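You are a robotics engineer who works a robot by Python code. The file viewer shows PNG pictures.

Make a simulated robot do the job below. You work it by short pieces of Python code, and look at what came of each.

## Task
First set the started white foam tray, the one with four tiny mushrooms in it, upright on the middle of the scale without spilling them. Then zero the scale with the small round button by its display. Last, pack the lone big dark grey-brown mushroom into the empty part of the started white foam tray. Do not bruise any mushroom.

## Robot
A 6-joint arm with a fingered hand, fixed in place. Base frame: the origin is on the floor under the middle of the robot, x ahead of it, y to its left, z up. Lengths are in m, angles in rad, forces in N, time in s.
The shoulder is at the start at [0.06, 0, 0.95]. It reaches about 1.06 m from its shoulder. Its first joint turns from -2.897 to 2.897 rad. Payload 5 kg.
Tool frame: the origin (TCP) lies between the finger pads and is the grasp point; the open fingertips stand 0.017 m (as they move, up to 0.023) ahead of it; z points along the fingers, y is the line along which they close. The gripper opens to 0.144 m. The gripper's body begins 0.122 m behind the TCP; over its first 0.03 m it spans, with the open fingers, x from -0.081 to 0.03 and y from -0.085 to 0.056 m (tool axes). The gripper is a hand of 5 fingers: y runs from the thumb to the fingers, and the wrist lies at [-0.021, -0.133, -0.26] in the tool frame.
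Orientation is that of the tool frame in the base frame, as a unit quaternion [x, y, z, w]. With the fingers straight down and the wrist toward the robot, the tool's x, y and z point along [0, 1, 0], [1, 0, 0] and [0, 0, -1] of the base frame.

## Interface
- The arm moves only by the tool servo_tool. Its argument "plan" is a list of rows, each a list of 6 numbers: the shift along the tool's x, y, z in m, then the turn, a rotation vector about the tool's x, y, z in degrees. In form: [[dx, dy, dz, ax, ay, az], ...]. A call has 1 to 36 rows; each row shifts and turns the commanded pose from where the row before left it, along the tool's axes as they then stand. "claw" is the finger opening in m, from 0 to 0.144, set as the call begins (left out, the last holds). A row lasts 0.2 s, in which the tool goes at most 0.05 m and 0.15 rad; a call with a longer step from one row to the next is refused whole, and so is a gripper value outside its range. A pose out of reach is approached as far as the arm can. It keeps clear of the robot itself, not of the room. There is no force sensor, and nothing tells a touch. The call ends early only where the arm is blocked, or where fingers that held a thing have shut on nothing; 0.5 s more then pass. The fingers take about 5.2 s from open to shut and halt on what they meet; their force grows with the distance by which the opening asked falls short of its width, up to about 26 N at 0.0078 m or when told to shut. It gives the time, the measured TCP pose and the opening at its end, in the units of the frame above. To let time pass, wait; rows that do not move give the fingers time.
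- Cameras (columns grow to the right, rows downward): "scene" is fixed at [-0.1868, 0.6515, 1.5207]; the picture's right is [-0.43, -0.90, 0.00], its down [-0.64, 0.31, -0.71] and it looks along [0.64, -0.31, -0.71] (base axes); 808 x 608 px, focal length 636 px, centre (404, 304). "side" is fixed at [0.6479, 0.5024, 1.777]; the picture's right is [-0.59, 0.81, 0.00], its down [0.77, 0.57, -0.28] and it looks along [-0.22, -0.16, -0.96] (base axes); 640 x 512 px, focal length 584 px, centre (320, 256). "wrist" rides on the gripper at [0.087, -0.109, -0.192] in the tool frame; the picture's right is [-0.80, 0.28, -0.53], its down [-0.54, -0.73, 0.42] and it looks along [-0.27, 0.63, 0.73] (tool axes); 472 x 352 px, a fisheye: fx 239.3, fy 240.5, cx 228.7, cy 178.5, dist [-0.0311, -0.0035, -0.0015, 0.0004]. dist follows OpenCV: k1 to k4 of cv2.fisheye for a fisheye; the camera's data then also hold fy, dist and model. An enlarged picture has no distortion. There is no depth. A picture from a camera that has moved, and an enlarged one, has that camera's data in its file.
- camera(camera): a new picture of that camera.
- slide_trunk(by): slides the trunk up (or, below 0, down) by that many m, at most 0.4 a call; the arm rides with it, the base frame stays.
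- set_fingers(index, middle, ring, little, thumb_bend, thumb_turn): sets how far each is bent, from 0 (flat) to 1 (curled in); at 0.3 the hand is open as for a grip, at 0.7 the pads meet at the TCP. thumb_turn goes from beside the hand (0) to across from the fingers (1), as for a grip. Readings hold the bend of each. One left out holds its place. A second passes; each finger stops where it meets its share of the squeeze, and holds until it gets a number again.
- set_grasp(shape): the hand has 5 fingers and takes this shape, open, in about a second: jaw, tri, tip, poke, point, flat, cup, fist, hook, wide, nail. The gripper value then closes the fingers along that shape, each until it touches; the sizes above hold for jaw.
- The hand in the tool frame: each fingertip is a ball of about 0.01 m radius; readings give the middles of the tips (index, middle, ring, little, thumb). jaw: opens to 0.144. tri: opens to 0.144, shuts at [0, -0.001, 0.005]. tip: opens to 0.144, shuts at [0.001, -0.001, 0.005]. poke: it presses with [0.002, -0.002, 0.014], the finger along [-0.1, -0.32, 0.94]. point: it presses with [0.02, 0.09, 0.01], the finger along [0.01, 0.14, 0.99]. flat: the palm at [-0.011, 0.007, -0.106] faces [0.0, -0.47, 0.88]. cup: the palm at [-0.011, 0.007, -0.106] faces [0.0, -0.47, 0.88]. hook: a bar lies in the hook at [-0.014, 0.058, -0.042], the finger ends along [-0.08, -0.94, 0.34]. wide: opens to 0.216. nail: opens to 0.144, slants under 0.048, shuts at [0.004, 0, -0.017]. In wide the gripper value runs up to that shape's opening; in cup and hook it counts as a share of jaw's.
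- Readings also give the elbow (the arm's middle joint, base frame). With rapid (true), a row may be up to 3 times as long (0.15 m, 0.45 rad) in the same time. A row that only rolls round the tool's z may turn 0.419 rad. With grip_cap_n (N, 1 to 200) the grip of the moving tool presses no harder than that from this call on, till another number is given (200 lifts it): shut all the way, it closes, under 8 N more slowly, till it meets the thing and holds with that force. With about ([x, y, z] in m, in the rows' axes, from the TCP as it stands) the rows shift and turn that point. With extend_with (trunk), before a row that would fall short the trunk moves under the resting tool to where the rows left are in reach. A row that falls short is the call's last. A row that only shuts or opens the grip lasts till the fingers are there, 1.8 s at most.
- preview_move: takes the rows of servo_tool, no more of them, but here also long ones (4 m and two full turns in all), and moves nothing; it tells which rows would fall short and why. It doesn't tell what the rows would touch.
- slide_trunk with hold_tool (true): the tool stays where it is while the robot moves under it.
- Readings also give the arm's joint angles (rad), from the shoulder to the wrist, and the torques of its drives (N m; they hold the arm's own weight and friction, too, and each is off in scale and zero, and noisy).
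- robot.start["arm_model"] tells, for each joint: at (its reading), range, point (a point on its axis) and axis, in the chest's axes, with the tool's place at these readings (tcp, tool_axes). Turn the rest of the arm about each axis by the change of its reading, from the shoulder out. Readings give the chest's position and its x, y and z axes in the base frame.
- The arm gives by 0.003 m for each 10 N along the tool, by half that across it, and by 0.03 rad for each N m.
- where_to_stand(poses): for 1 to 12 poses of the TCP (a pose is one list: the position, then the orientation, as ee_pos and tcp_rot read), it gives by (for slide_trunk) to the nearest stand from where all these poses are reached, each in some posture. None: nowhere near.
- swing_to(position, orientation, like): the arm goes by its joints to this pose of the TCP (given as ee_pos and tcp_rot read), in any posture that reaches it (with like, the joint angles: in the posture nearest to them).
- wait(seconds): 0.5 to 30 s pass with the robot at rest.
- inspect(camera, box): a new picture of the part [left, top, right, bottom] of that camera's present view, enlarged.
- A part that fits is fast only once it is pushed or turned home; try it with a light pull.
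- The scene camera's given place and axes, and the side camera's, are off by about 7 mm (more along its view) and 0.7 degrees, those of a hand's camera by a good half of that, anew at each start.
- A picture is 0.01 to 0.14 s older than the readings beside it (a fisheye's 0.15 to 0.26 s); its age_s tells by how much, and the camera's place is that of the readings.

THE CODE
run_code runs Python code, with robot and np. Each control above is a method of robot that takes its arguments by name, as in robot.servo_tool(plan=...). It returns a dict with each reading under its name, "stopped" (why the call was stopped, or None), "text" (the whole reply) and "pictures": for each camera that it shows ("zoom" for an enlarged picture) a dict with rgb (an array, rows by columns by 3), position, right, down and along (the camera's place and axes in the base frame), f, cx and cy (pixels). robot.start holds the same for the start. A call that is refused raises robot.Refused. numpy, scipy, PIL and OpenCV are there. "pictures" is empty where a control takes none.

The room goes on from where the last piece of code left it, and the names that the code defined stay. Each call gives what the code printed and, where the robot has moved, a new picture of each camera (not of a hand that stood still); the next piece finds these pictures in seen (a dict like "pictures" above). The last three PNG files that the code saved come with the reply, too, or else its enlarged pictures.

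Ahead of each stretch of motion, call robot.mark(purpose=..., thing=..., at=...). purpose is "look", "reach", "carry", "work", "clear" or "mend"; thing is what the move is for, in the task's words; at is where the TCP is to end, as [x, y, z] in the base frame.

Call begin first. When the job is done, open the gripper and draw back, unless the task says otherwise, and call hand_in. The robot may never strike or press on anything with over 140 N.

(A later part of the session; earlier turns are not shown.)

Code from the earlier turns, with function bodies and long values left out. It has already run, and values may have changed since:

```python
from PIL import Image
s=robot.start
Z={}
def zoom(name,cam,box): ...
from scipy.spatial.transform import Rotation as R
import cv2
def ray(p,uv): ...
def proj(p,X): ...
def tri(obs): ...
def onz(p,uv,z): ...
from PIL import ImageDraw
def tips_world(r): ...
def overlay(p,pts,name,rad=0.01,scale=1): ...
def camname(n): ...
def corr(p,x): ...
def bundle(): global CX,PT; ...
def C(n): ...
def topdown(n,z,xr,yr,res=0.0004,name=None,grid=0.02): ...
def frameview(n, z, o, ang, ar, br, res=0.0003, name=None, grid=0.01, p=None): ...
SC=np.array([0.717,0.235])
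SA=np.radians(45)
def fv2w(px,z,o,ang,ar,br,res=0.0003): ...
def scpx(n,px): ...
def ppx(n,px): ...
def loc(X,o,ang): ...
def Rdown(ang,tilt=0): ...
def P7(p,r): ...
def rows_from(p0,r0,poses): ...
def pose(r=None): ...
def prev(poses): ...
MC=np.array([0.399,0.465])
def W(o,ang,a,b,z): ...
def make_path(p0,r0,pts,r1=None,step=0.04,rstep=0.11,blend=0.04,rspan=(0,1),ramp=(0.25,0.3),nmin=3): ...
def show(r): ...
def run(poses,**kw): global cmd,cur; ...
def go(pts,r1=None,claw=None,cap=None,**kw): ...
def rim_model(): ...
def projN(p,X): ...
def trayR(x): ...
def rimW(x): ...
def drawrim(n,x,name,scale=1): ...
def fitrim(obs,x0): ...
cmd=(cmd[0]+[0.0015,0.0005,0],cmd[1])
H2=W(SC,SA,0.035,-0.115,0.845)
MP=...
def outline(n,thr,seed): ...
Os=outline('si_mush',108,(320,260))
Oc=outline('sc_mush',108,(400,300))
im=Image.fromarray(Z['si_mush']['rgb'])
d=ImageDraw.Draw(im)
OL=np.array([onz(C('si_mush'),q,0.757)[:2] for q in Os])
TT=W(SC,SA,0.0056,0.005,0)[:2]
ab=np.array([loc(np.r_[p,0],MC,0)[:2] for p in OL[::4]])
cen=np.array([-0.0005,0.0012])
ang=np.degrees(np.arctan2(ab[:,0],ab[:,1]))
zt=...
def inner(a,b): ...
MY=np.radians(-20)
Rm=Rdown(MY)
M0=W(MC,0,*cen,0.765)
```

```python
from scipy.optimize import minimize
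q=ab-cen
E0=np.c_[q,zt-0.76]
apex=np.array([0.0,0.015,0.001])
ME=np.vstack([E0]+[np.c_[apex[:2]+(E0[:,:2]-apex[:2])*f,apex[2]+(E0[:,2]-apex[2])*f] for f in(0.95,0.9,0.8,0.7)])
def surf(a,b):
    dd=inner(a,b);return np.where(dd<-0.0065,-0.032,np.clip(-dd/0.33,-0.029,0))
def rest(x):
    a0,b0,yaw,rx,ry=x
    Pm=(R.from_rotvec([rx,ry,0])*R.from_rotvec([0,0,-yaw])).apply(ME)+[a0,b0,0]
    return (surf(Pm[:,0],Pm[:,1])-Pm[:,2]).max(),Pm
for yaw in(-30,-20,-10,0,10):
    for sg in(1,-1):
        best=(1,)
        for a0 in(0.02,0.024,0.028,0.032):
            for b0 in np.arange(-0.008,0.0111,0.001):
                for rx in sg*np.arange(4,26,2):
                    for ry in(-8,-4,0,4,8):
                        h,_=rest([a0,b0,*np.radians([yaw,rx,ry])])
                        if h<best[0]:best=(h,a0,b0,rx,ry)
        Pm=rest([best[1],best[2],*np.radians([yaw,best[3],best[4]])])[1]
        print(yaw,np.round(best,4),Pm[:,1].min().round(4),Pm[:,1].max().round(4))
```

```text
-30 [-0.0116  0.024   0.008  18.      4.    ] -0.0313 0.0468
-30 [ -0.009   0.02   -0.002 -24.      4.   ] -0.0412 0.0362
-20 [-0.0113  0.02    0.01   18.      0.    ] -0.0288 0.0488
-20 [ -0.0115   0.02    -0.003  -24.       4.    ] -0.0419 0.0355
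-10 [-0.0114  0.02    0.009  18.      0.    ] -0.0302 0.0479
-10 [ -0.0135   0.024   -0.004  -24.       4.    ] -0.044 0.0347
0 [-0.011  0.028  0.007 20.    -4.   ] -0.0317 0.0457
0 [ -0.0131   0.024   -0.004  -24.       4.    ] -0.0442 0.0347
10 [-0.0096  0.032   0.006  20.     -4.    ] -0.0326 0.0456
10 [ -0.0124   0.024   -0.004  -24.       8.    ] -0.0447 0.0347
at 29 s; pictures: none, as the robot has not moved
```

```python
M0=W(MC,0,0.0,0.0012,0.767)
robot.mark(purpose='reach',thing='lone big dark grey-brown mushroom',at=[float(v) for v in M0])
cur=robot.set_grasp(shape='tri');show(cur)
cmd=(cmd[0]+[0.0005,-0.001,-0.0007],cmd[1])
go([W(SC,SA,-0.22,-0.17,0.865),M0+[0,0,0.065],M0+[0,0,0.035]],Rm,claw=0.104,step=0.042,blend=[0.1,0.05],rspan=(0,0.85));
zoom('wr_m','wrist',[150,150,300,310]);zoom('sc_m','scene',[285,300,425,420]);zoom('si_m','side',[325,230,455,350]);
print([loc(t,MC,0) for t in tips_world(cur)])
```

```text
stopped None
clock 30.3
ee_pos [0.6616, 0.1269, 0.8436]
tcp_rot [0.499, 0.863, 0.071, 0.039]
opening 0.1332
shape tri
bend [0.32, 0.34, 0.95, 0.96, 0.33, 0.98]
fingertips [[0.0095, 0.0784, 0.0045], [-0.0119, 0.075, 0.0062], [-0.0347, -0.0103, -0.0783], [-0.0516, -0.0127, -0.0876], [0.0003, -0.0794, 0.0046]]
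joint angles [-0.047, 0.194, 0.0, 2.007, 0.955, 0.45, -1.491]
joint torques [-0.45, -22.19, 0.64, -14.28, 1.25, 0.14, 0.27]
chest position [0.0003, 0.0008, 0.9494]
rows 16
stopped None
clock 35.5
ee_pos [0.3993, 0.4662, 0.8018]
tcp_rot [0.819, 0.573, -0.001, -0.002]
opening 0.1043
shape tri
bend [0.41, 0.41, 0.95, 0.96, 0.41, 0.99]
fingertips [[0.0124, 0.0614, 0.0062], [-0.0137, 0.0615, 0.0053], [-0.0363, -0.0094, -0.0781], [-0.0505, -0.0128, -0.0879], [-0.0003, -0.0629, 0.0042]]
joint angles [-1.169, 0.387, 0.0, 1.78, -1.098, 1.264, 1.573]
joint torques [-0.45, -23.44, 0.55, -12.42, -2.17, -0.01, 0.34]
chest position [0.0003, 0.004, 0.9487]
err [-0.0009  0.0012 -0.0002] [0.2536 0.0376 0.0441]
wr_m (472, 472, 3) {'position': array([0.3269, 0.5841, 0.9952]), 'right': array([-0.0041, -0.8461,  0.5329]), 'down': array([-0.8684, -0.2612, -0.4214]), 'along': array([ 0.4958, -0.4646, -0.7338]), 'f': 611.8, 'cx': 248.0, 'cy': 75.8, 'age_s': 0.185}
sc_m (608, 808, 3) {'position': array([-0.1868,  0.6515,  1.5207]), 'right': array([-0.4345, -0.9007,  0.    ]), 'down': array([-0.6359,  0.3068, -0.7082]), 'along': array([ 0.6378, -0.3077, -0.7061]), 'f': 3224.4, 'cx': 652.3, 'cy': 20.3, 'age_s': 0.043}
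si_m (512, 640, 3) {'position': array([0.6479, 0.5024, 1.777 ]), 'right': array([-0.5927,  0.8055,  0.    ]), 'down': array([ 0.7741,  0.5696, -0.2763]), 'along': array([-0.2225, -0.1637, -0.9611]), 'f': 2491.1, 'cx': 21.3, 'cy': 110.9, 'age_s': 0.021}
[array([0.0082, 0.0622, 0.7953]), array([0.0327, 0.0534, 0.7962]), array([ 0.0298, -0.0207,  0.8799]), array([ 0.042 , -0.0287,  0.8897]), array([-0.0225, -0.0589,  0.7979])]
at 35 s; pictures: scene, wrist, side, wr_m.png, sc_m.png, si_m.png
```

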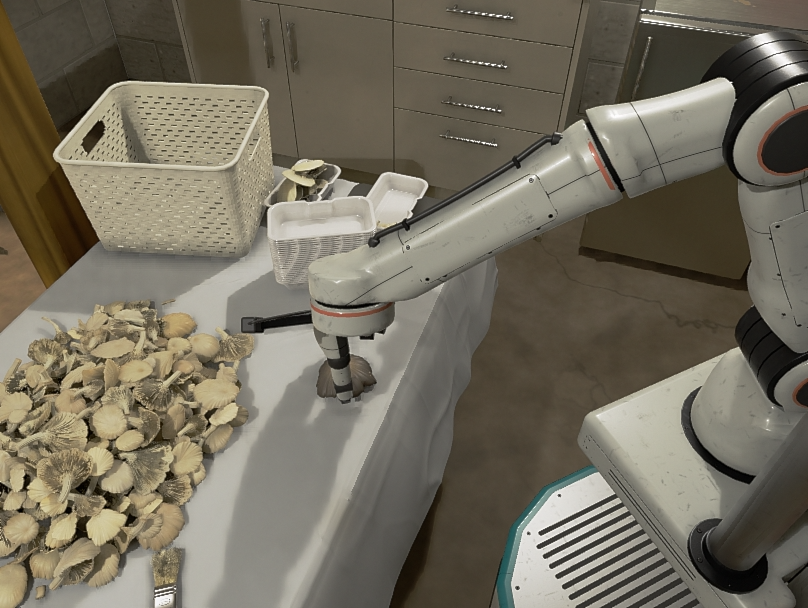

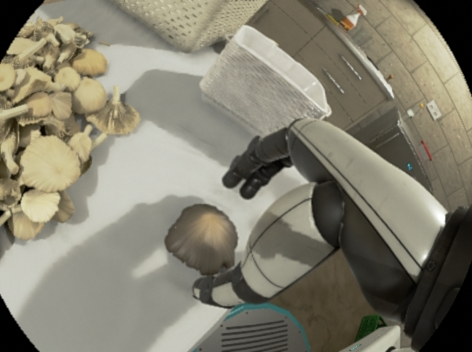

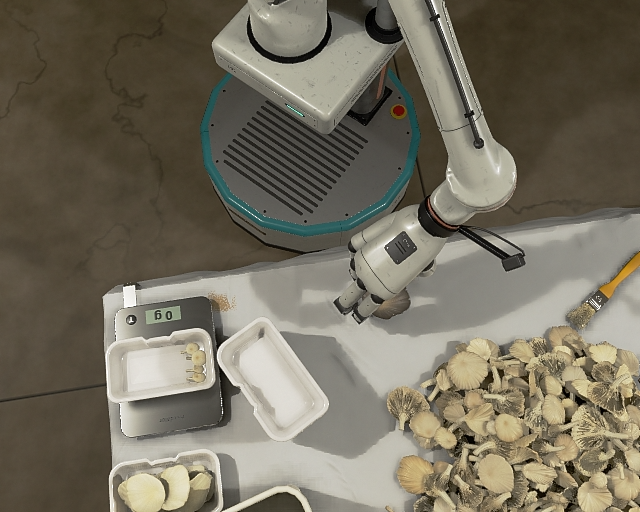

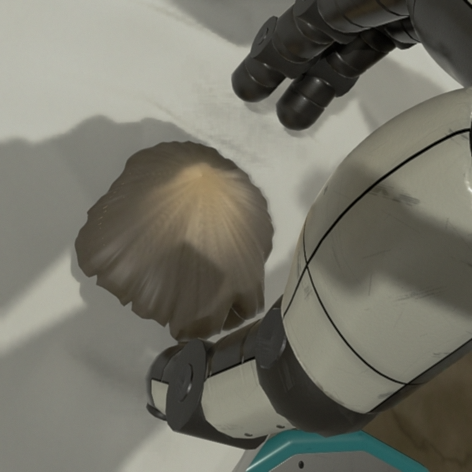

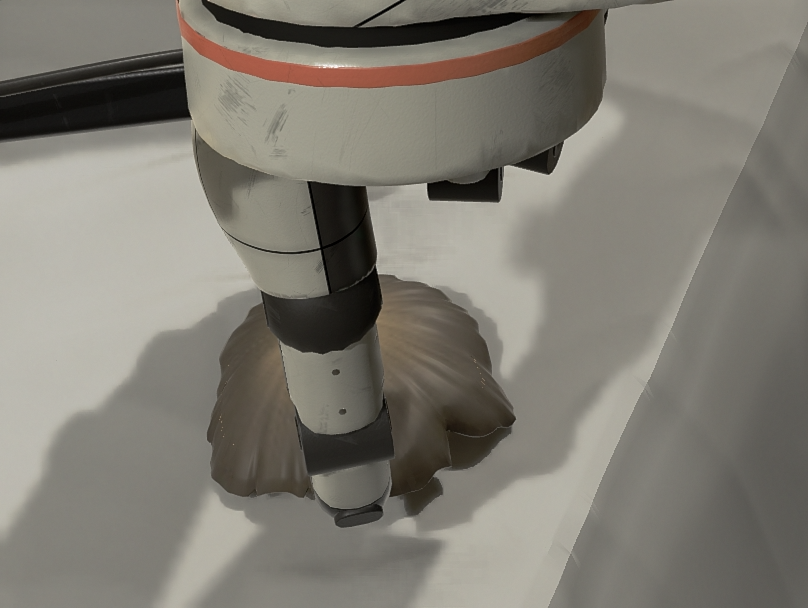

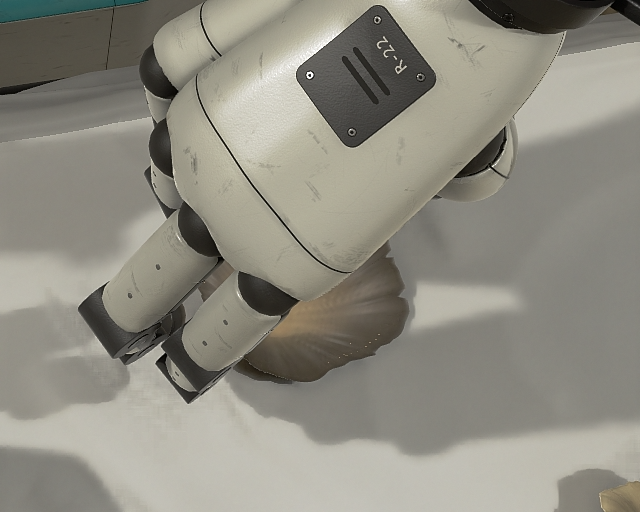

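```python
WM={'notch1':(232,304),'lobe':(221,332),'n2':(169,321),'n3':(132,301),'n4':(97,276),'corner':(87,211)}
for k,uv in WM.items():
    a,b,c=MP[k]
    X,e=tri([(C('si_mush'),a),(C('sc_mush'),b),(C('wr_mush'),c),(C('wr_m'),uv)]);X2_,e2=tri([(C('si_mush'),a),(C('wr_m'),uv)]);print(k,loc(X,MC,0),e,loc(X2_,MC,0),e2)
EW=np.array([W(MC,0,a,b,z) for (a,b),z in zip(ab,zt)])
p=C('wr_m');im=Image.fromarray(p['rgb']).resize((944,944),Image.LANCZOS);d=ImageDraw.Draw(im)
for u,v in projN(p,EW)*2: d.ellipse([u-.8,v-.8,u+.8,v+.8],fill='red')
im.save('o1.png')
overlay(C('sc_m'),tips_world(cur)[[4]],'o2.png')
```

```text
notch1 [ 0.0193 -0.027   0.7596] [0.0004 0.0004 0.0005 0.0011] [ 0.0189 -0.0266  0.7619] [0.0001 0.0001]
lobe [ 0.0159 -0.0373  0.7568] [0.0001 0.0003 0.0005 0.0006] [ 0.0161 -0.0372  0.7575] [0.0001 0.0001]
n2 [-0.0095 -0.0349  0.7593] [0.0008 0.001  0.0006 0.0007] [-0.0087 -0.0349  0.7596] [0.0001 0.0001]
n3 [-0.0252 -0.0283  0.758 ] [0.0001 0.0005 0.0003 0.0006] [-0.025  -0.0282  0.7587] [0.0003 0.0003]
n4 [-0.0384 -0.0187  0.7528] [0.0007 0.0004 0.0004 0.0007] [-0.0383 -0.0187  0.7523] [0.0007 0.0007]
corner [-0.0444  0.0075  0.7489] [0.0001 0.0003 0.0005 0.0005] [-0.0442  0.0074  0.749 ] [0.0003 0.0003]
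o2.png 348.8 478.9 35.5
at 35 s; pictures: o1.png, o2.png
```

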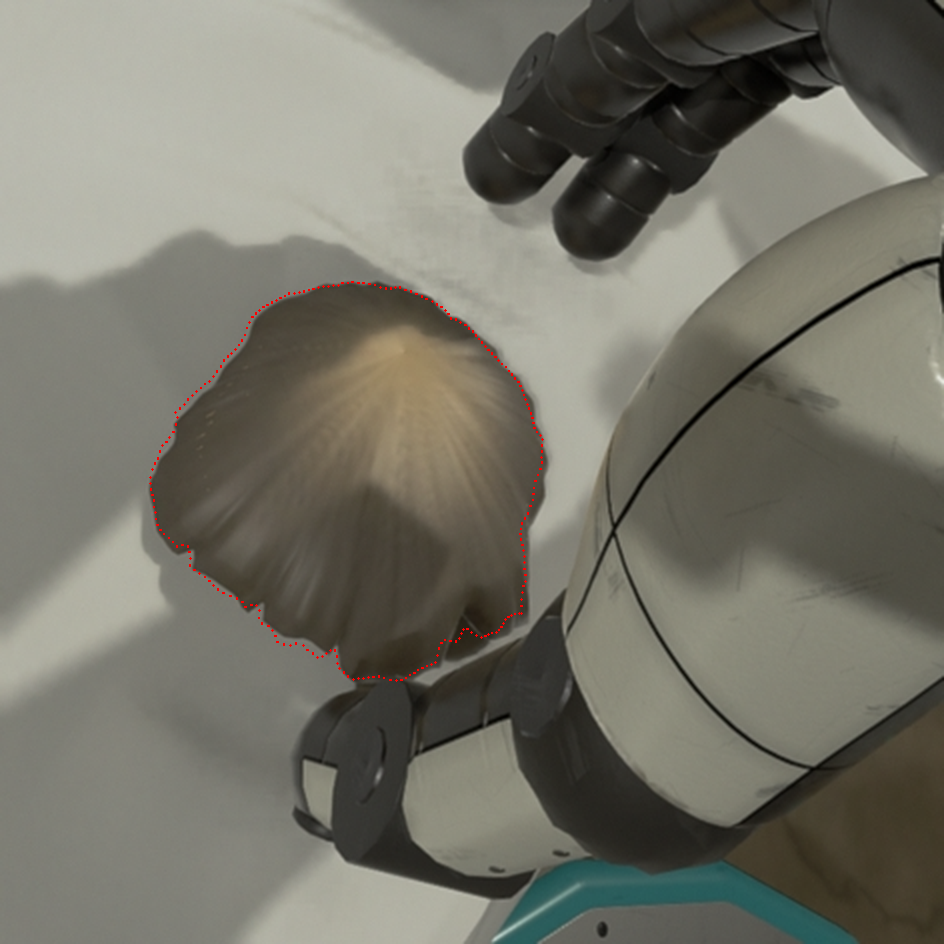

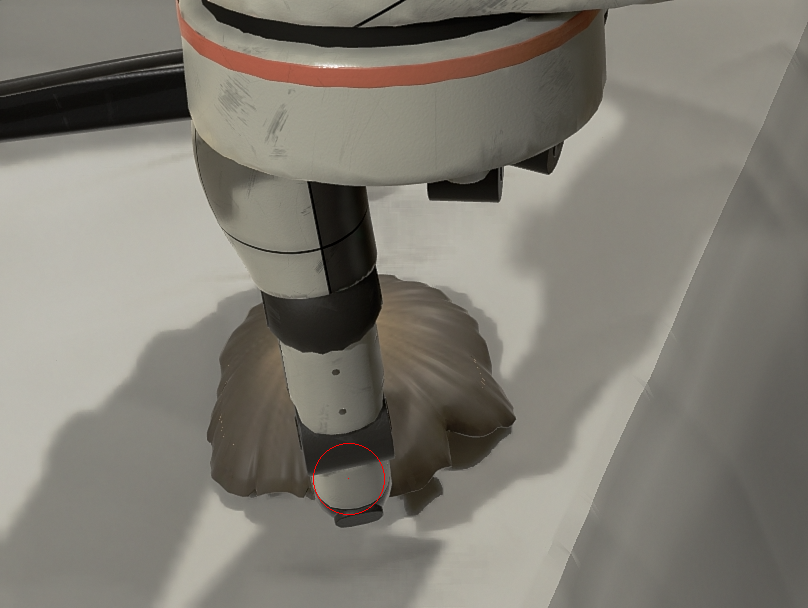

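```python
M0=W(MC,0,0.0005,0.0015,0.7657)
robot.mark(purpose='reach',thing='lone big dark grey-brown mushroom',at=[float(v) for v in M0])
go([M0],step=0.011,ramp=(0.2,0.6));
zoom('wr_m2','wrist',[150,140,310,310]);zoom('sc_m2','scene',[290,335,410,425]);
print([loc(t,MC,0) for t in tips_world(cur)])
```

```text
rows 6
stopped None
clock 37.1
ee_pos [0.3988, 0.4659, 0.768]
tcp_rot [0.819, 0.573, 0.0, -0.001]
opening 0.1042
shape tri
bend [0.41, 0.41, 0.95, 0.96, 0.41, 0.99]
fingertips [[0.0124, 0.0614, 0.0062], [-0.0137, 0.0615, 0.0053], [-0.0363, -0.0094, -0.0781], [-0.0505, -0.0128, -0.0879], [-0.0003, -0.0629, 0.0042]]
joint angles [-1.169, 0.44, 0.0, 1.801, -1.11, 1.199, 1.653]
joint torques [-1.2, -24.15, 0.55, -10.64, -1.69, 0.42, 0.35]
chest position [0.0003, 0.004, 0.9488]
err [-0.0017  0.0014  0.0023] [0.0939 0.0658 0.0441]
wr_m2 (472, 472, 3) {'position': array([0.3275, 0.584 , 0.9591]), 'right': array([-0.0052, -0.8447,  0.5353]), 'down': array([-0.8683, -0.2617, -0.4214]), 'along': array([ 0.4959, -0.467 , -0.7321]), 'f': 576.8, 'cx': 231.7, 'cy': 97.1, 'age_s': 0.178}
sc_m2 (608, 808, 3) {'position': array([-0.1868,  0.6515,  1.5207]), 'right': array([-0.4345, -0.9007,  0.    ]), 'down': array([-0.6359,  0.3068, -0.7082]), 'along': array([ 0.6378, -0.3077, -0.7061]), 'f': 4285.0, 'cx': 767.6, 'cy': -207.7, 'age_s': 0.037}
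[array([0.0085, 0.0617, 0.7617]), array([0.033 , 0.0529, 0.7626]), array([ 0.0301, -0.0214,  0.8461]), array([ 0.0423, -0.0294,  0.8559]), array([-0.0222, -0.0594,  0.7639])]
at 37 s; pictures: scene, wrist, side, wr_m2.png, sc_m2.png
```

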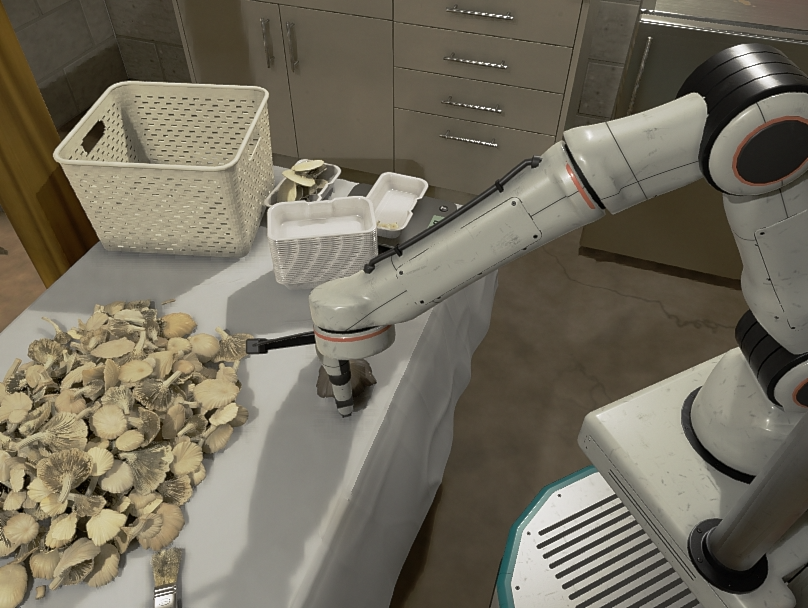

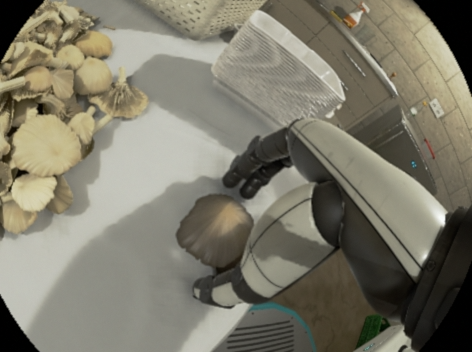

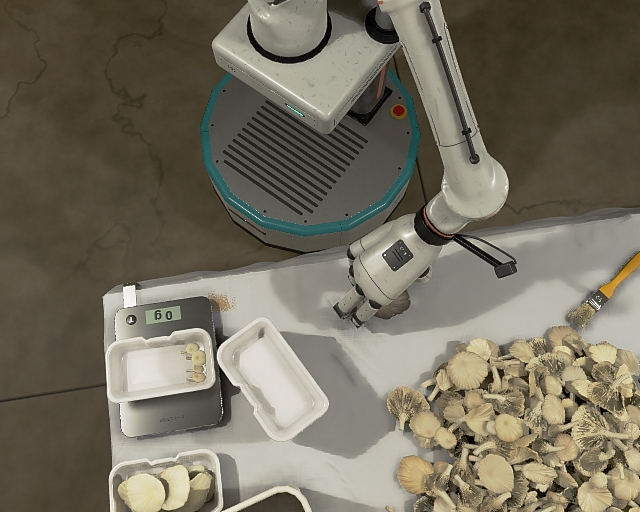

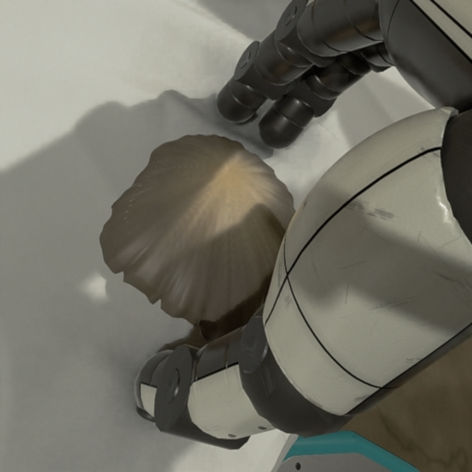

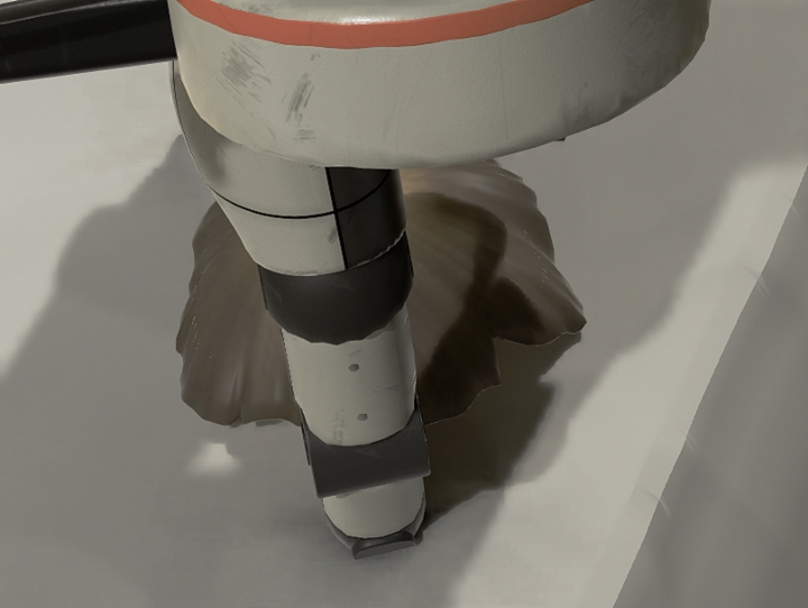

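```python
am=s['arm_model']
def fk(qs,chest):
    Rr=R.identity();t=np.zeros(3);ax=[];pt=[]
    for i in range(7):
        a=np.array(am['axis'][i]);p=np.array(am['point'][i])
        ax.append(Rr.apply(a));pt.append(Rr.apply(p)+t)
        Ri=R.from_rotvec(a*(qs[i]-am['at'][i]));t=Rr.apply(p-Ri.apply(p))+t;Rr=Rr*Ri
    tcp=Rr.apply(am['tcp'])+t
    return tcp+chest,np.array([np.cross(a,tcp-p) for a,p in zip(ax,pt)])
pa,J=fk([-1.169, 0.387, 0.0, 1.78, -1.098, 1.264, 1.573],[0.0003, 0.004, 0.9487]);pb,J=fk(cur['joint angles'],cur['chest position']);print(pa,pb,pb-pa,J[:,2])
print([robot.camera(camera='wrist')['pictures']['wrist']['position'] for i in range(3)])
for k,uv in {'n2':(161,300),'n3':(124,272),'n4':(101,243)}.items():
    X=tri([(C('si_mush'),MP[k][0]),(C('wr_m'),WM[k])])[0];print(k,proj(C('wr_m2'),X))
p=C('wr_m2');im=Image.fromarray(p['rgb']).resize((944,944),Image.LANCZOS);d=ImageDraw.Draw(im)
for u,v in projN(p,EW)*2: d.ellipse([u-.8,v-.8,u+.8,v+.8],fill='red')
im.save('o1.png')
N=onz(C('sc_m'),(336,372),0.845);print(N,[ (dz,proj(C('sc_m2'),N+(pb-pa)*[1,1,0]-[0,0,dz])) for dz in(0.033,0.034,0.035,0.036,0.037)])
```

```text
[0.3993 0.4675 0.8035] [0.4004 0.468  0.7684] [ 0.0011  0.0005 -0.0351] [-0.     -0.5607  0.     -0.3749 -0.1032  0.0006  0.0129]
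[array([0.3275, 0.584 , 0.9591]), array([0.3275, 0.584 , 0.9591]), array([0.3275, 0.584 , 0.9591])]
n2 [197.1744 317.8692]
n3 [157.7944 295.6538]
n4 [119.3826 268.816 ]
[0.3403 0.488  0.845 ] [(0.033, array([353.1431, 357.3395])), (0.034, array([353.4436, 360.3008])), (0.035, array([353.7435, 363.2575])), (0.036, array([354.0431, 366.2094])), (0.037, array([354.3421, 369.1566]))]
at 37 s; pictures: o1.png
```

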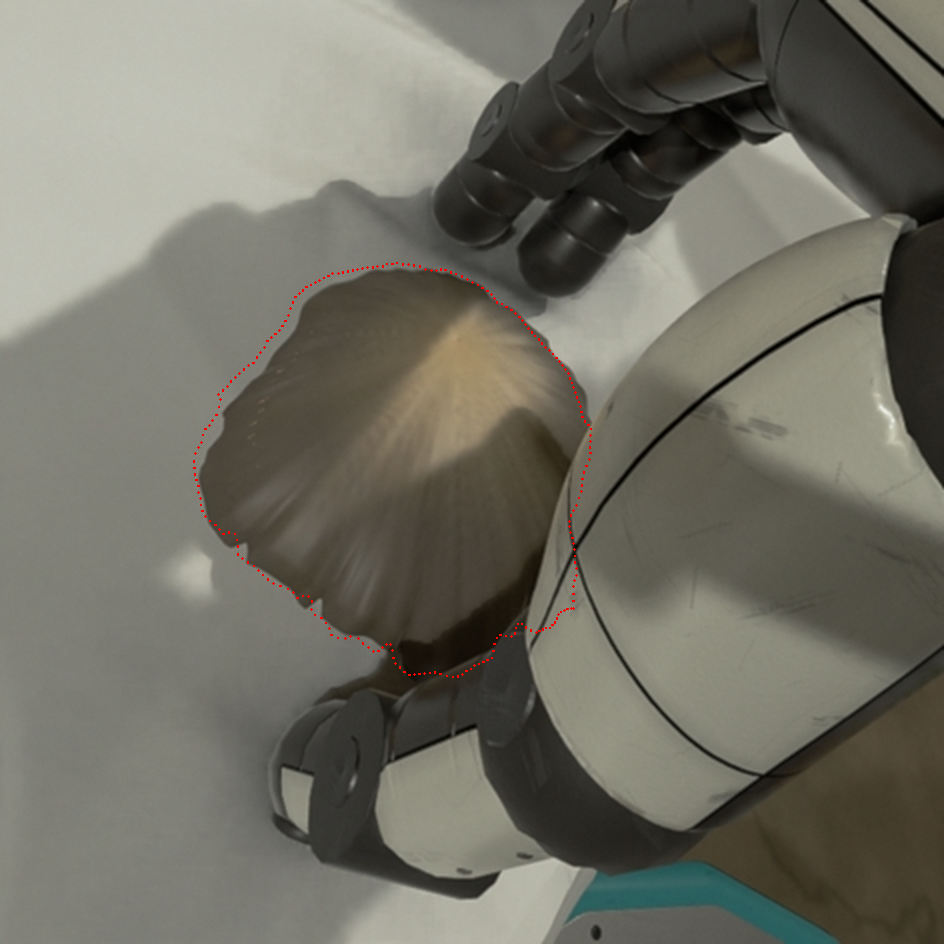

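```python
cur=robot.servo_tool(plan=[[0]*6],claw=0.068,grip_cap_n=2);show(cur)
zoom('wr_m3','wrist',[150,140,310,310]);zoom('sc_m3','scene',[290,335,410,425]);
print([loc(t,MC,0) for t in tips_world(cur)])
```

```text
stopped None
clock 38.4
ee_pos [0.3987, 0.4658, 0.7681]
tcp_rot [0.819, 0.573, 0.0, 0.0]
opening 0.0784
shape tri
bend [0.49, 0.5, 0.97, 0.98, 0.48, 1.0]
fingertips [[0.0132, 0.048, 0.0067], [-0.0127, 0.0467, 0.0057], [-0.0354, -0.0097, -0.083], [-0.0515, -0.011, -0.0909], [-0.0007, -0.0519, 0.0033]]
joint angles [-1.171, 0.44, 0.0, 1.803, -1.11, 1.199, 1.656]
joint torques [-0.78, -23.19, 0.69, -10.69, -1.53, 0.3, 0.23]
chest position [0.0003, 0.0039, 0.9487]
wr_m3 (472, 472, 3) {'position': array([0.3272, 0.5838, 0.9591]), 'right': array([-0.0066, -0.8451,  0.5346]), 'down': array([-0.8678, -0.2607, -0.4229]), 'along': array([ 0.4967, -0.4667, -0.7317]), 'f': 576.8, 'cx': 231.7, 'cy': 97.1, 'age_s': 0.207}
sc_m3 (608, 808, 3) {'position': array([-0.1868,  0.6515,  1.5207]), 'right': array([-0.4345, -0.9007,  0.    ]), 'down': array([-0.6359,  0.3068, -0.7082]), 'along': array([ 0.6378, -0.3077, -0.7061]), 'f': 4285.0, 'cx': 767.6, 'cy': -207.7, 'age_s': 0.032}
[array([0.0033, 0.0493, 0.7614]), array([0.0271, 0.0392, 0.7624]), array([ 0.0291, -0.0215,  0.8511]), array([ 0.0438, -0.0283,  0.859 ]), array([-0.0179, -0.0493,  0.7648])]
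at 38 s; pictures: scene, wrist, side, wr_m3.png, sc_m3.png
```

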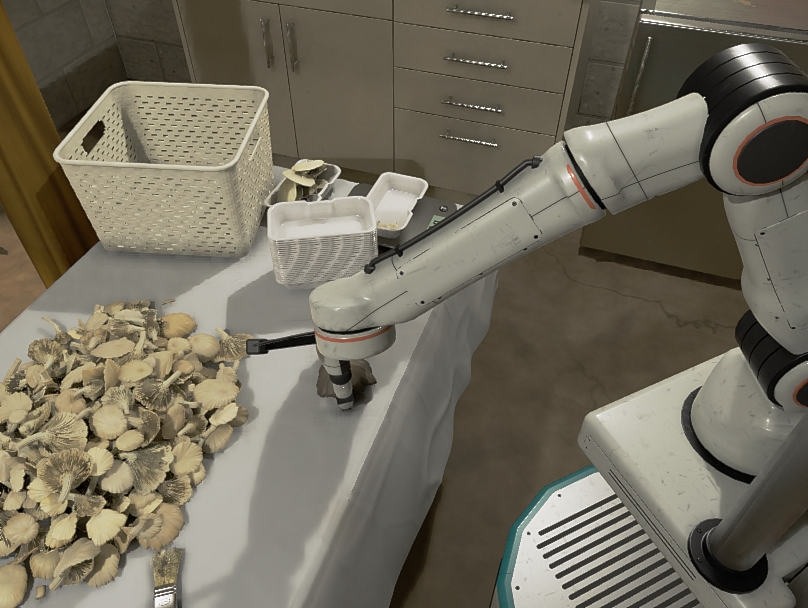

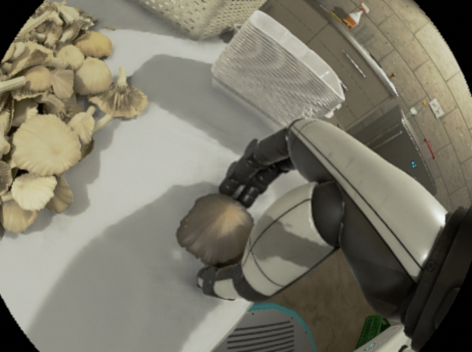

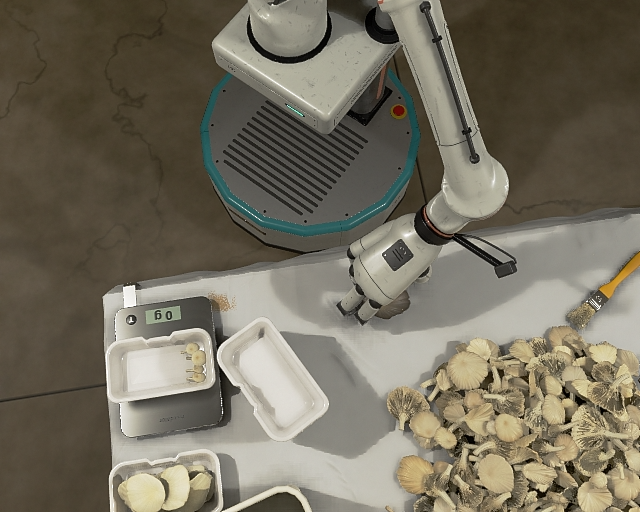

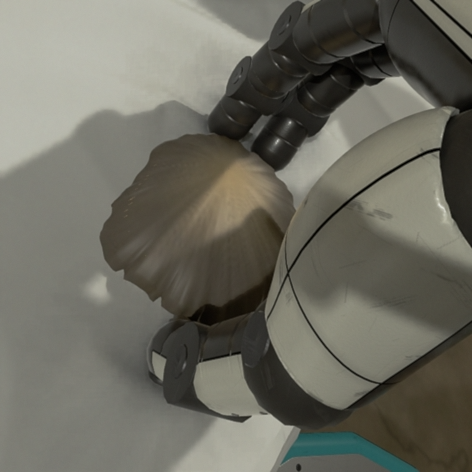

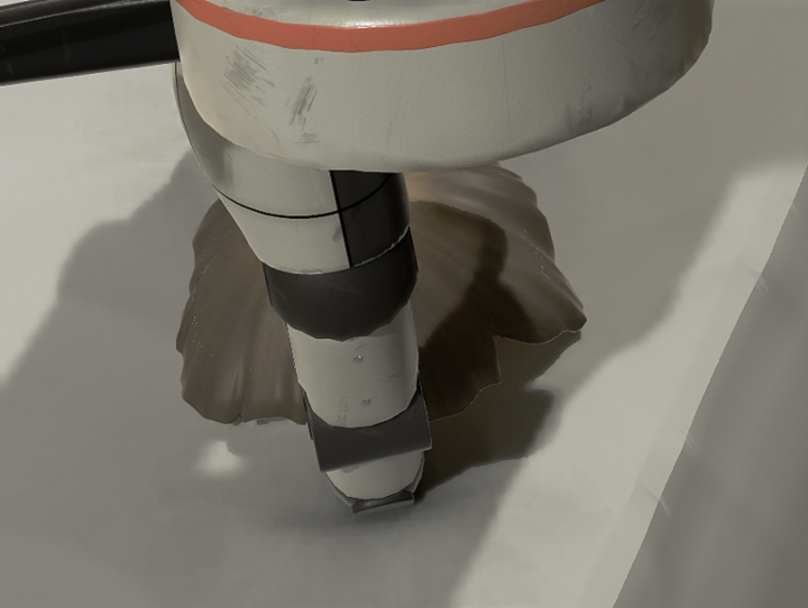

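```python
robot.mark(purpose='carry',thing='lone big dark grey-brown mushroom',at=[float(v) for v in W(TT,SA,0.025,0,0.818)])
go([cmd[0]+[0,0,0.028]],step=0.008,ramp=(0.45,0.3));
zoom('wr_m4','wrist',[150,140,310,310]);zoom('sc_m4','scene',[290,325,410,415]);
```

```text
rows 6
stopped None
clock 39.9
ee_pos [0.3987, 0.4651, 0.7951]
tcp_rot [0.819, 0.574, -0.001, -0.001]
opening 0.0764
shape tri
bend [0.49, 0.5, 0.97, 0.98, 0.48, 1.0]
fingertips [[0.0118, 0.0471, 0.0054], [-0.0133, 0.0461, 0.005], [-0.036, -0.009, -0.0847], [-0.0519, -0.0108, -0.0921], [0.0, -0.0508, 0.0044]]
joint angles [-1.169, 0.396, 0.0, 1.787, -1.1, 1.248, 1.59]
joint torques [-1.01, -24.1, 0.96, -12.18, -2.05, 0.32, 0.25]
chest position [0.0003, 0.004, 0.9487]
err [-0.0018  0.0006  0.0014] [ 0.1596 -0.0281 -0.0497]
wr_m4 (472, 472, 3) {'position': array([0.3268, 0.5844, 0.9871]), 'right': array([-0.0039, -0.846 ,  0.5332]), 'down': array([-0.8682, -0.2618, -0.4216]), 'along': array([ 0.4962, -0.4646, -0.7335]), 'f': 576.8, 'cx': 231.7, 'cy': 97.1, 'age_s': 0.201}
sc_m4 (608, 808, 3) {'position': array([-0.1868,  0.6515,  1.5207]), 'right': array([-0.4345, -0.9007,  0.    ]), 'down': array([-0.6359,  0.3068, -0.7082]), 'along': array([ 0.6378, -0.3077, -0.7061]), 'f': 4285.0, 'cx': 767.6, 'cy': -140.4, 'age_s': 0.026}
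at 40 s; pictures: scene, wrist, side, wr_m4.png, sc_m4.png
```

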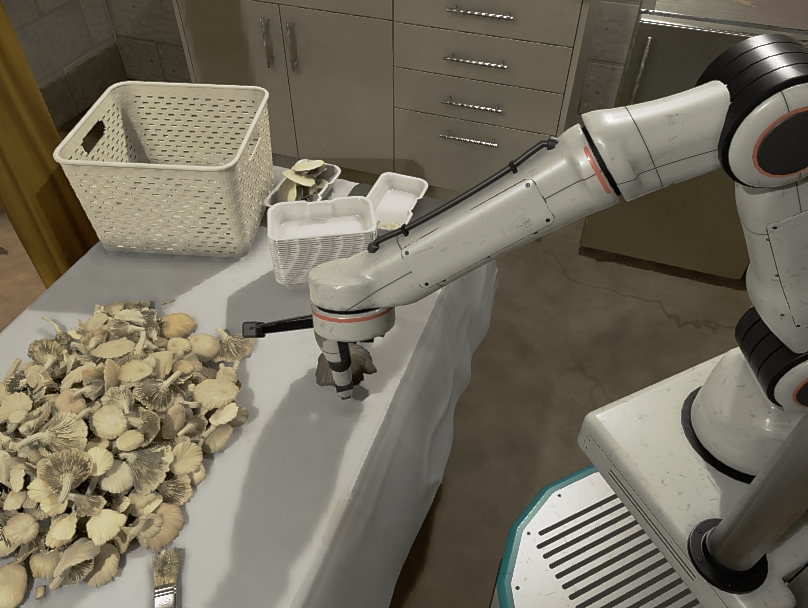

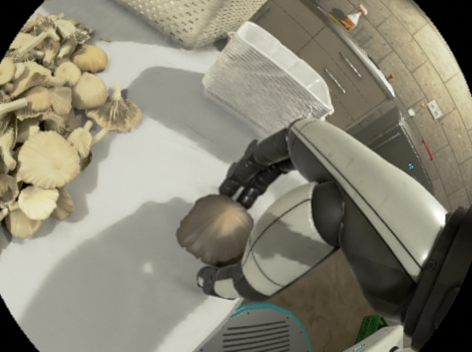

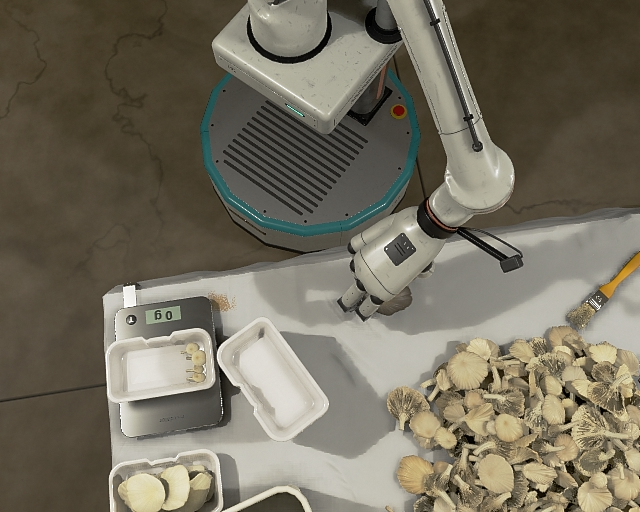

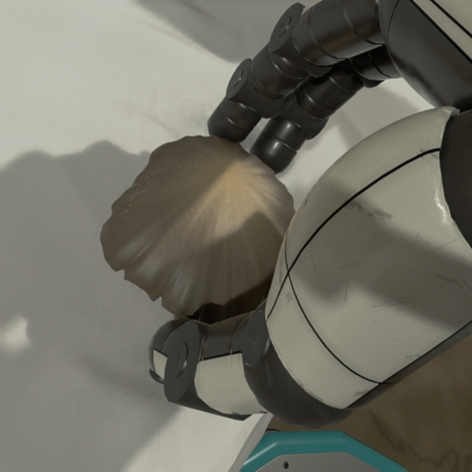

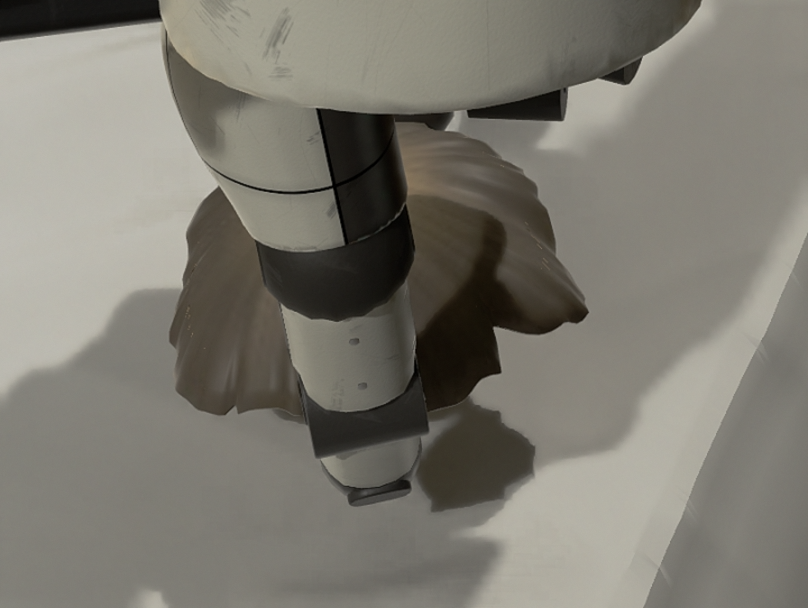

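```python
Rp=Rdown(np.radians(37));Pm=W(TT,SA,0.026,-0.001,0.818)
path=make_path(*cmd,[W(SC,SA,-0.335,-0.062,0.93),W(TT,SA,0.026,-0.004,0.918),Pm+[0,0,0.018]],Rp,step=0.03,rstep=0.08,blend=[0.06,0.06],rspan=(0.12,0.9),ramp=(0.2,0.4))
for p_,r_ in path[::2]: print(loc(p_,SC,SA),loc(p_+r_.apply([-0.013,0.06,0.015]),SC,SA))
t=robot.preview_move(plan=rows_from(*cmd,path))['text'];print(t)
if 'every row is in reach' in t:
    robot.mark(purpose='carry',thing='lone big dark grey-brown mushroom',at=[float(v) for v in Pm])
    run(path)
    zoom('wr_q','wrist',[110,140,300,330]);zoom('sc_q','scene',[345,145,465,245]);zoom('si_q','side',[95,305,225,425]);
```

```text
[-0.3848 -0.0615  0.797 ] [-0.325 -0.048  0.782]
[-0.3768 -0.0616  0.8184] [-0.3169 -0.048   0.8034]
[-0.3613 -0.0618  0.8597] [-0.3016 -0.0478  0.8447]
[-0.3327 -0.0603  0.9099] [-0.2752 -0.0385  0.8949]
[-0.2787 -0.0523  0.9281] [-0.2246 -0.0231  0.9131]
[-0.2206 -0.0423  0.9263] [-0.1709 -0.0063  0.9113]
[-0.1626 -0.0324  0.9244] [-0.1181  0.01    0.9094]
[-0.1045 -0.0224  0.9225] [-0.0661  0.0255  0.9075]
[-0.0473 -0.0126  0.9206] [-0.0155  0.04    0.9056]
[ 0.0007 -0.0041  0.9146] [0.0264 0.0516 0.8996]
[0.027  0.0013 0.8882] [0.0483 0.0589 0.8732]
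[0.0316 0.0031 0.8606] [0.0528 0.0607 0.8456]
[0.0316 0.0037 0.843 ] [0.0528 0.0614 0.828 ]
[0.0316 0.004  0.836 ] [0.0528 0.0616 0.821 ]
every row is in reach
fingertips at the last pose, as now bent (base frame): [[0.772, 0.255, 0.83], [0.786, 0.234, 0.831], [0.756, 0.182, 0.92], [0.764, 0.168, 0.928], [0.701, 0.186, 0.831]]
rows 27
stopped None
clock 46.2
ee_pos [0.7433, 0.2164, 0.8365]
tcp_rot [0.448, 0.894, 0.0, 0.001]
opening 0.0759
shape tri
bend [0.49, 0.5, 0.97, 0.98, 0.48, 1.0]
fingertips [[0.0118, 0.0471, 0.0054], [-0.0133, 0.0461, 0.005], [-0.036, -0.009, -0.0847], [-0.0519, -0.0108, -0.0921], [0.0, -0.0508, 0.0044]]
joint angles [-0.201, 0.525, 0.0, 1.484, 0.309, 0.681, -0.949]
joint torques [-1.09, -30.1, 0.52, -14.7, 0.98, -1.22, 0.35]
chest position [0.002, 0.0012, 0.9486]
err [0.0011 0.0009 0.0005] [-0.0511 -0.1026  0.2326]
wr_q (472, 472, 3) {'position': array([0.6042, 0.2209, 1.0287]), 'right': array([ 0.7044, -0.4664,  0.5352]), 'down': array([-0.2545, -0.8697, -0.4229]), 'along': array([ 0.6627,  0.1616, -0.7313]), 'f': 458.3, 'cx': 303.9, 'cy': 83.5, 'age_s': 0.207}
sc_q (608, 808, 3) {'position': array([-0.1868,  0.6515,  1.5207]), 'right': array([-0.4345, -0.9007,  0.    ]), 'down': array([-0.6359,  0.3068, -0.7082]), 'along': array([ 0.6378, -0.3077, -0.7061]), 'f': 3869.2, 'cx': 397.9, 'cy': 966.7, 'age_s': 0.032}
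si_q (512, 640, 3) {'position': array([0.6479, 0.5024, 1.777 ]), 'right': array([-0.5927,  0.8055,  0.    ]), 'down': array([ 0.7741,  0.5696, -0.2763]), 'along': array([-0.2225, -0.1637, -0.9611]), 'f': 2491.1, 'cx': 1002.7, 'cy': -209.1, 'age_s': 0.043}
at 46 s; pictures: scene, wrist, side, wr_q.png, sc_q.png, si_q.png
```

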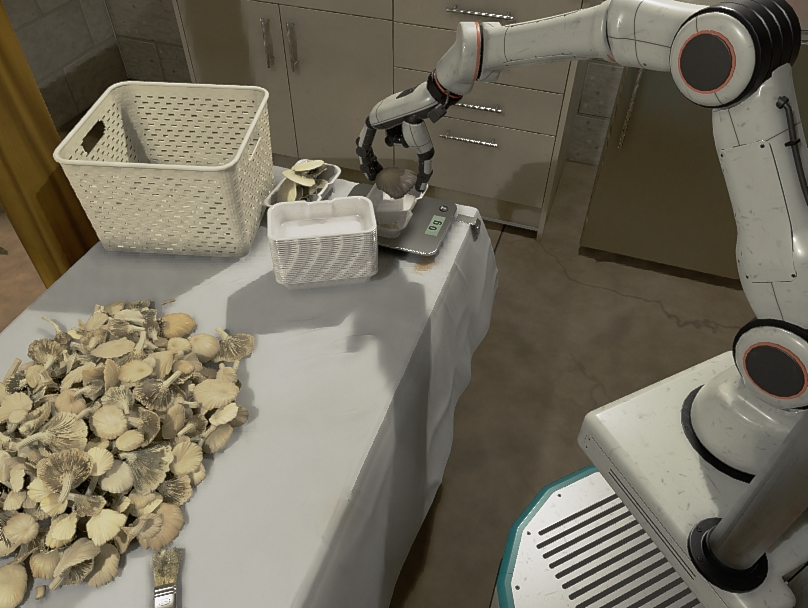

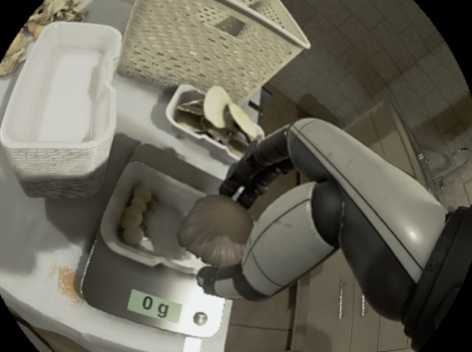

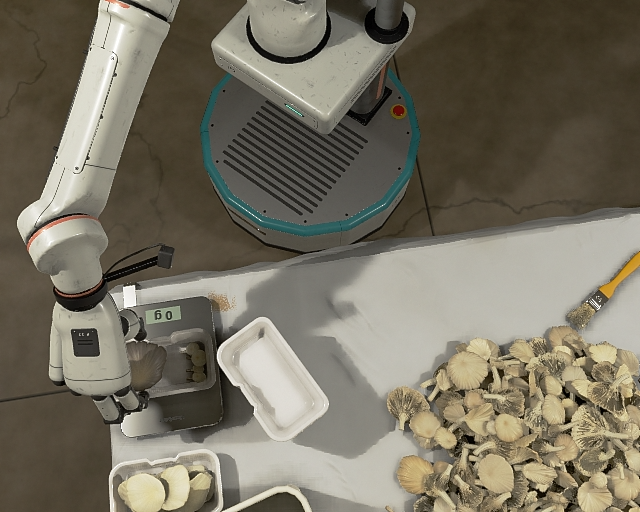

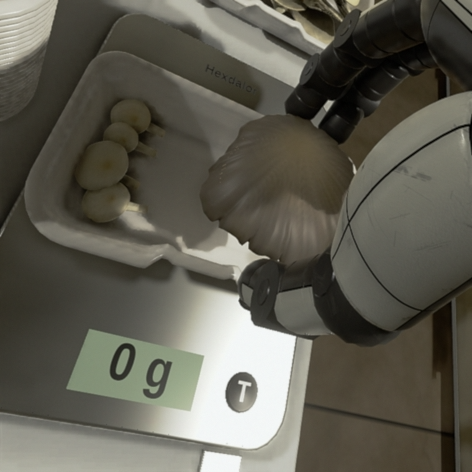

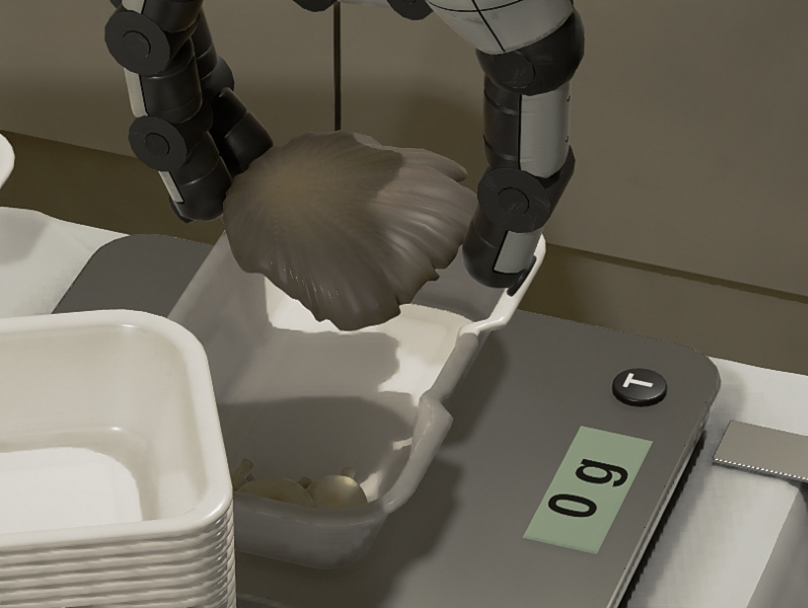

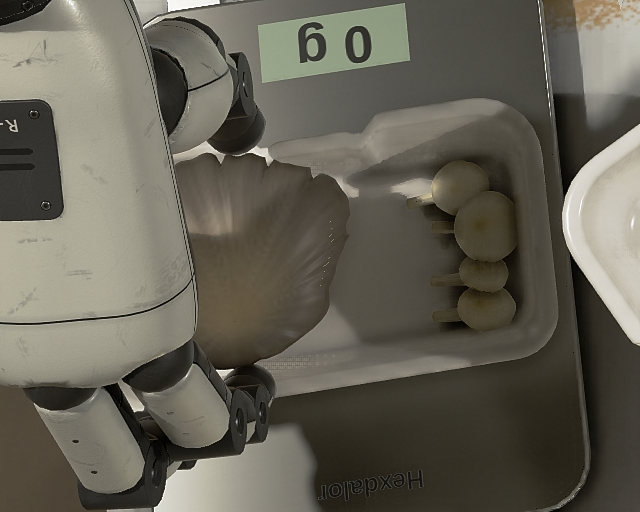

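```python
pg=np.array([0.3992,0.4656,0.7672])
ET=Rm.inv().apply(EW-pg)
pc,rc=pose()
EN=rc.apply(ET)+pc
for n,nm,sc in(('si_q','o1.png',1),('sc_q','o2.png',1)):
    p=C(n);im=Image.fromarray(p['rgb']);d=ImageDraw.Draw(im)
    for u,v in projN(p,EN): d.ellipse([u-.6,v-.6,u+.6,v+.6],fill='red')
    im.save(nm)
for k,o in {'n4':((313,178),(399,305),(217,220)),'n3':((267,165),(432,268),(248,241))}.items():
    X,e=tri([(C(n),uv) for n,uv in zip(('si_q','sc_q','wr_q'),o)])
    X0_=tri([(C('si_mush'),MP[k][0]),(C('sc_mush'),MP[k][1]),(C('wr_m'),WM[k])])[0]
    print(k,loc(X,TT,SA),e,loc(rc.apply(Rm.inv().apply(X0_-pg))+pc,TT,SA))
EL=np.array([loc(x,TT,SA) for x in EN]);print(EL.min(0),EL.max(0),loc(pc,TT,SA),[loc(t,TT,SA) for t in tips_world(cur)[[0,1,4]]])
im=frameview('si_t2',0.80,TT,SA,(-0.1,0.1),(-0.07,0.07),res=0.00022);d=ImageDraw.Draw(im)
d.line([((a+0.1)/0.00022,(0.07-b)/0.00022) for a,b,z in EL],fill='red')
for t in tips_world(cur)[[0,1,4]]:
    a,b,z=loc(t,TT,SA);u,v=(a+0.1)/0.00022,(0.07-b)/0.00022;d.ellipse([u-46,v-46,u+46,v+46],outline='green')
im.save('o3.png')
```

```text
n4 [-0.0062 -0.0255  0.8233] [0.0004 0.0004 0.0008] [-0.0071 -0.0257  0.8222]
n3 [ 0.0091 -0.0316  0.8286] [0.0006 0.001  0.0007] [ 0.0079 -0.0324  0.8277]
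[-0.019  -0.0407  0.8182] [0.072  0.0429 0.8313] [0.0261 0.0004 0.8365] [array([0.0212, 0.0488, 0.8311]), array([0.0459, 0.0442, 0.8316]), array([ 0.0189, -0.0498,  0.8321])]
at 46 s; pictures: o1.png, o2.png, o3.png
```

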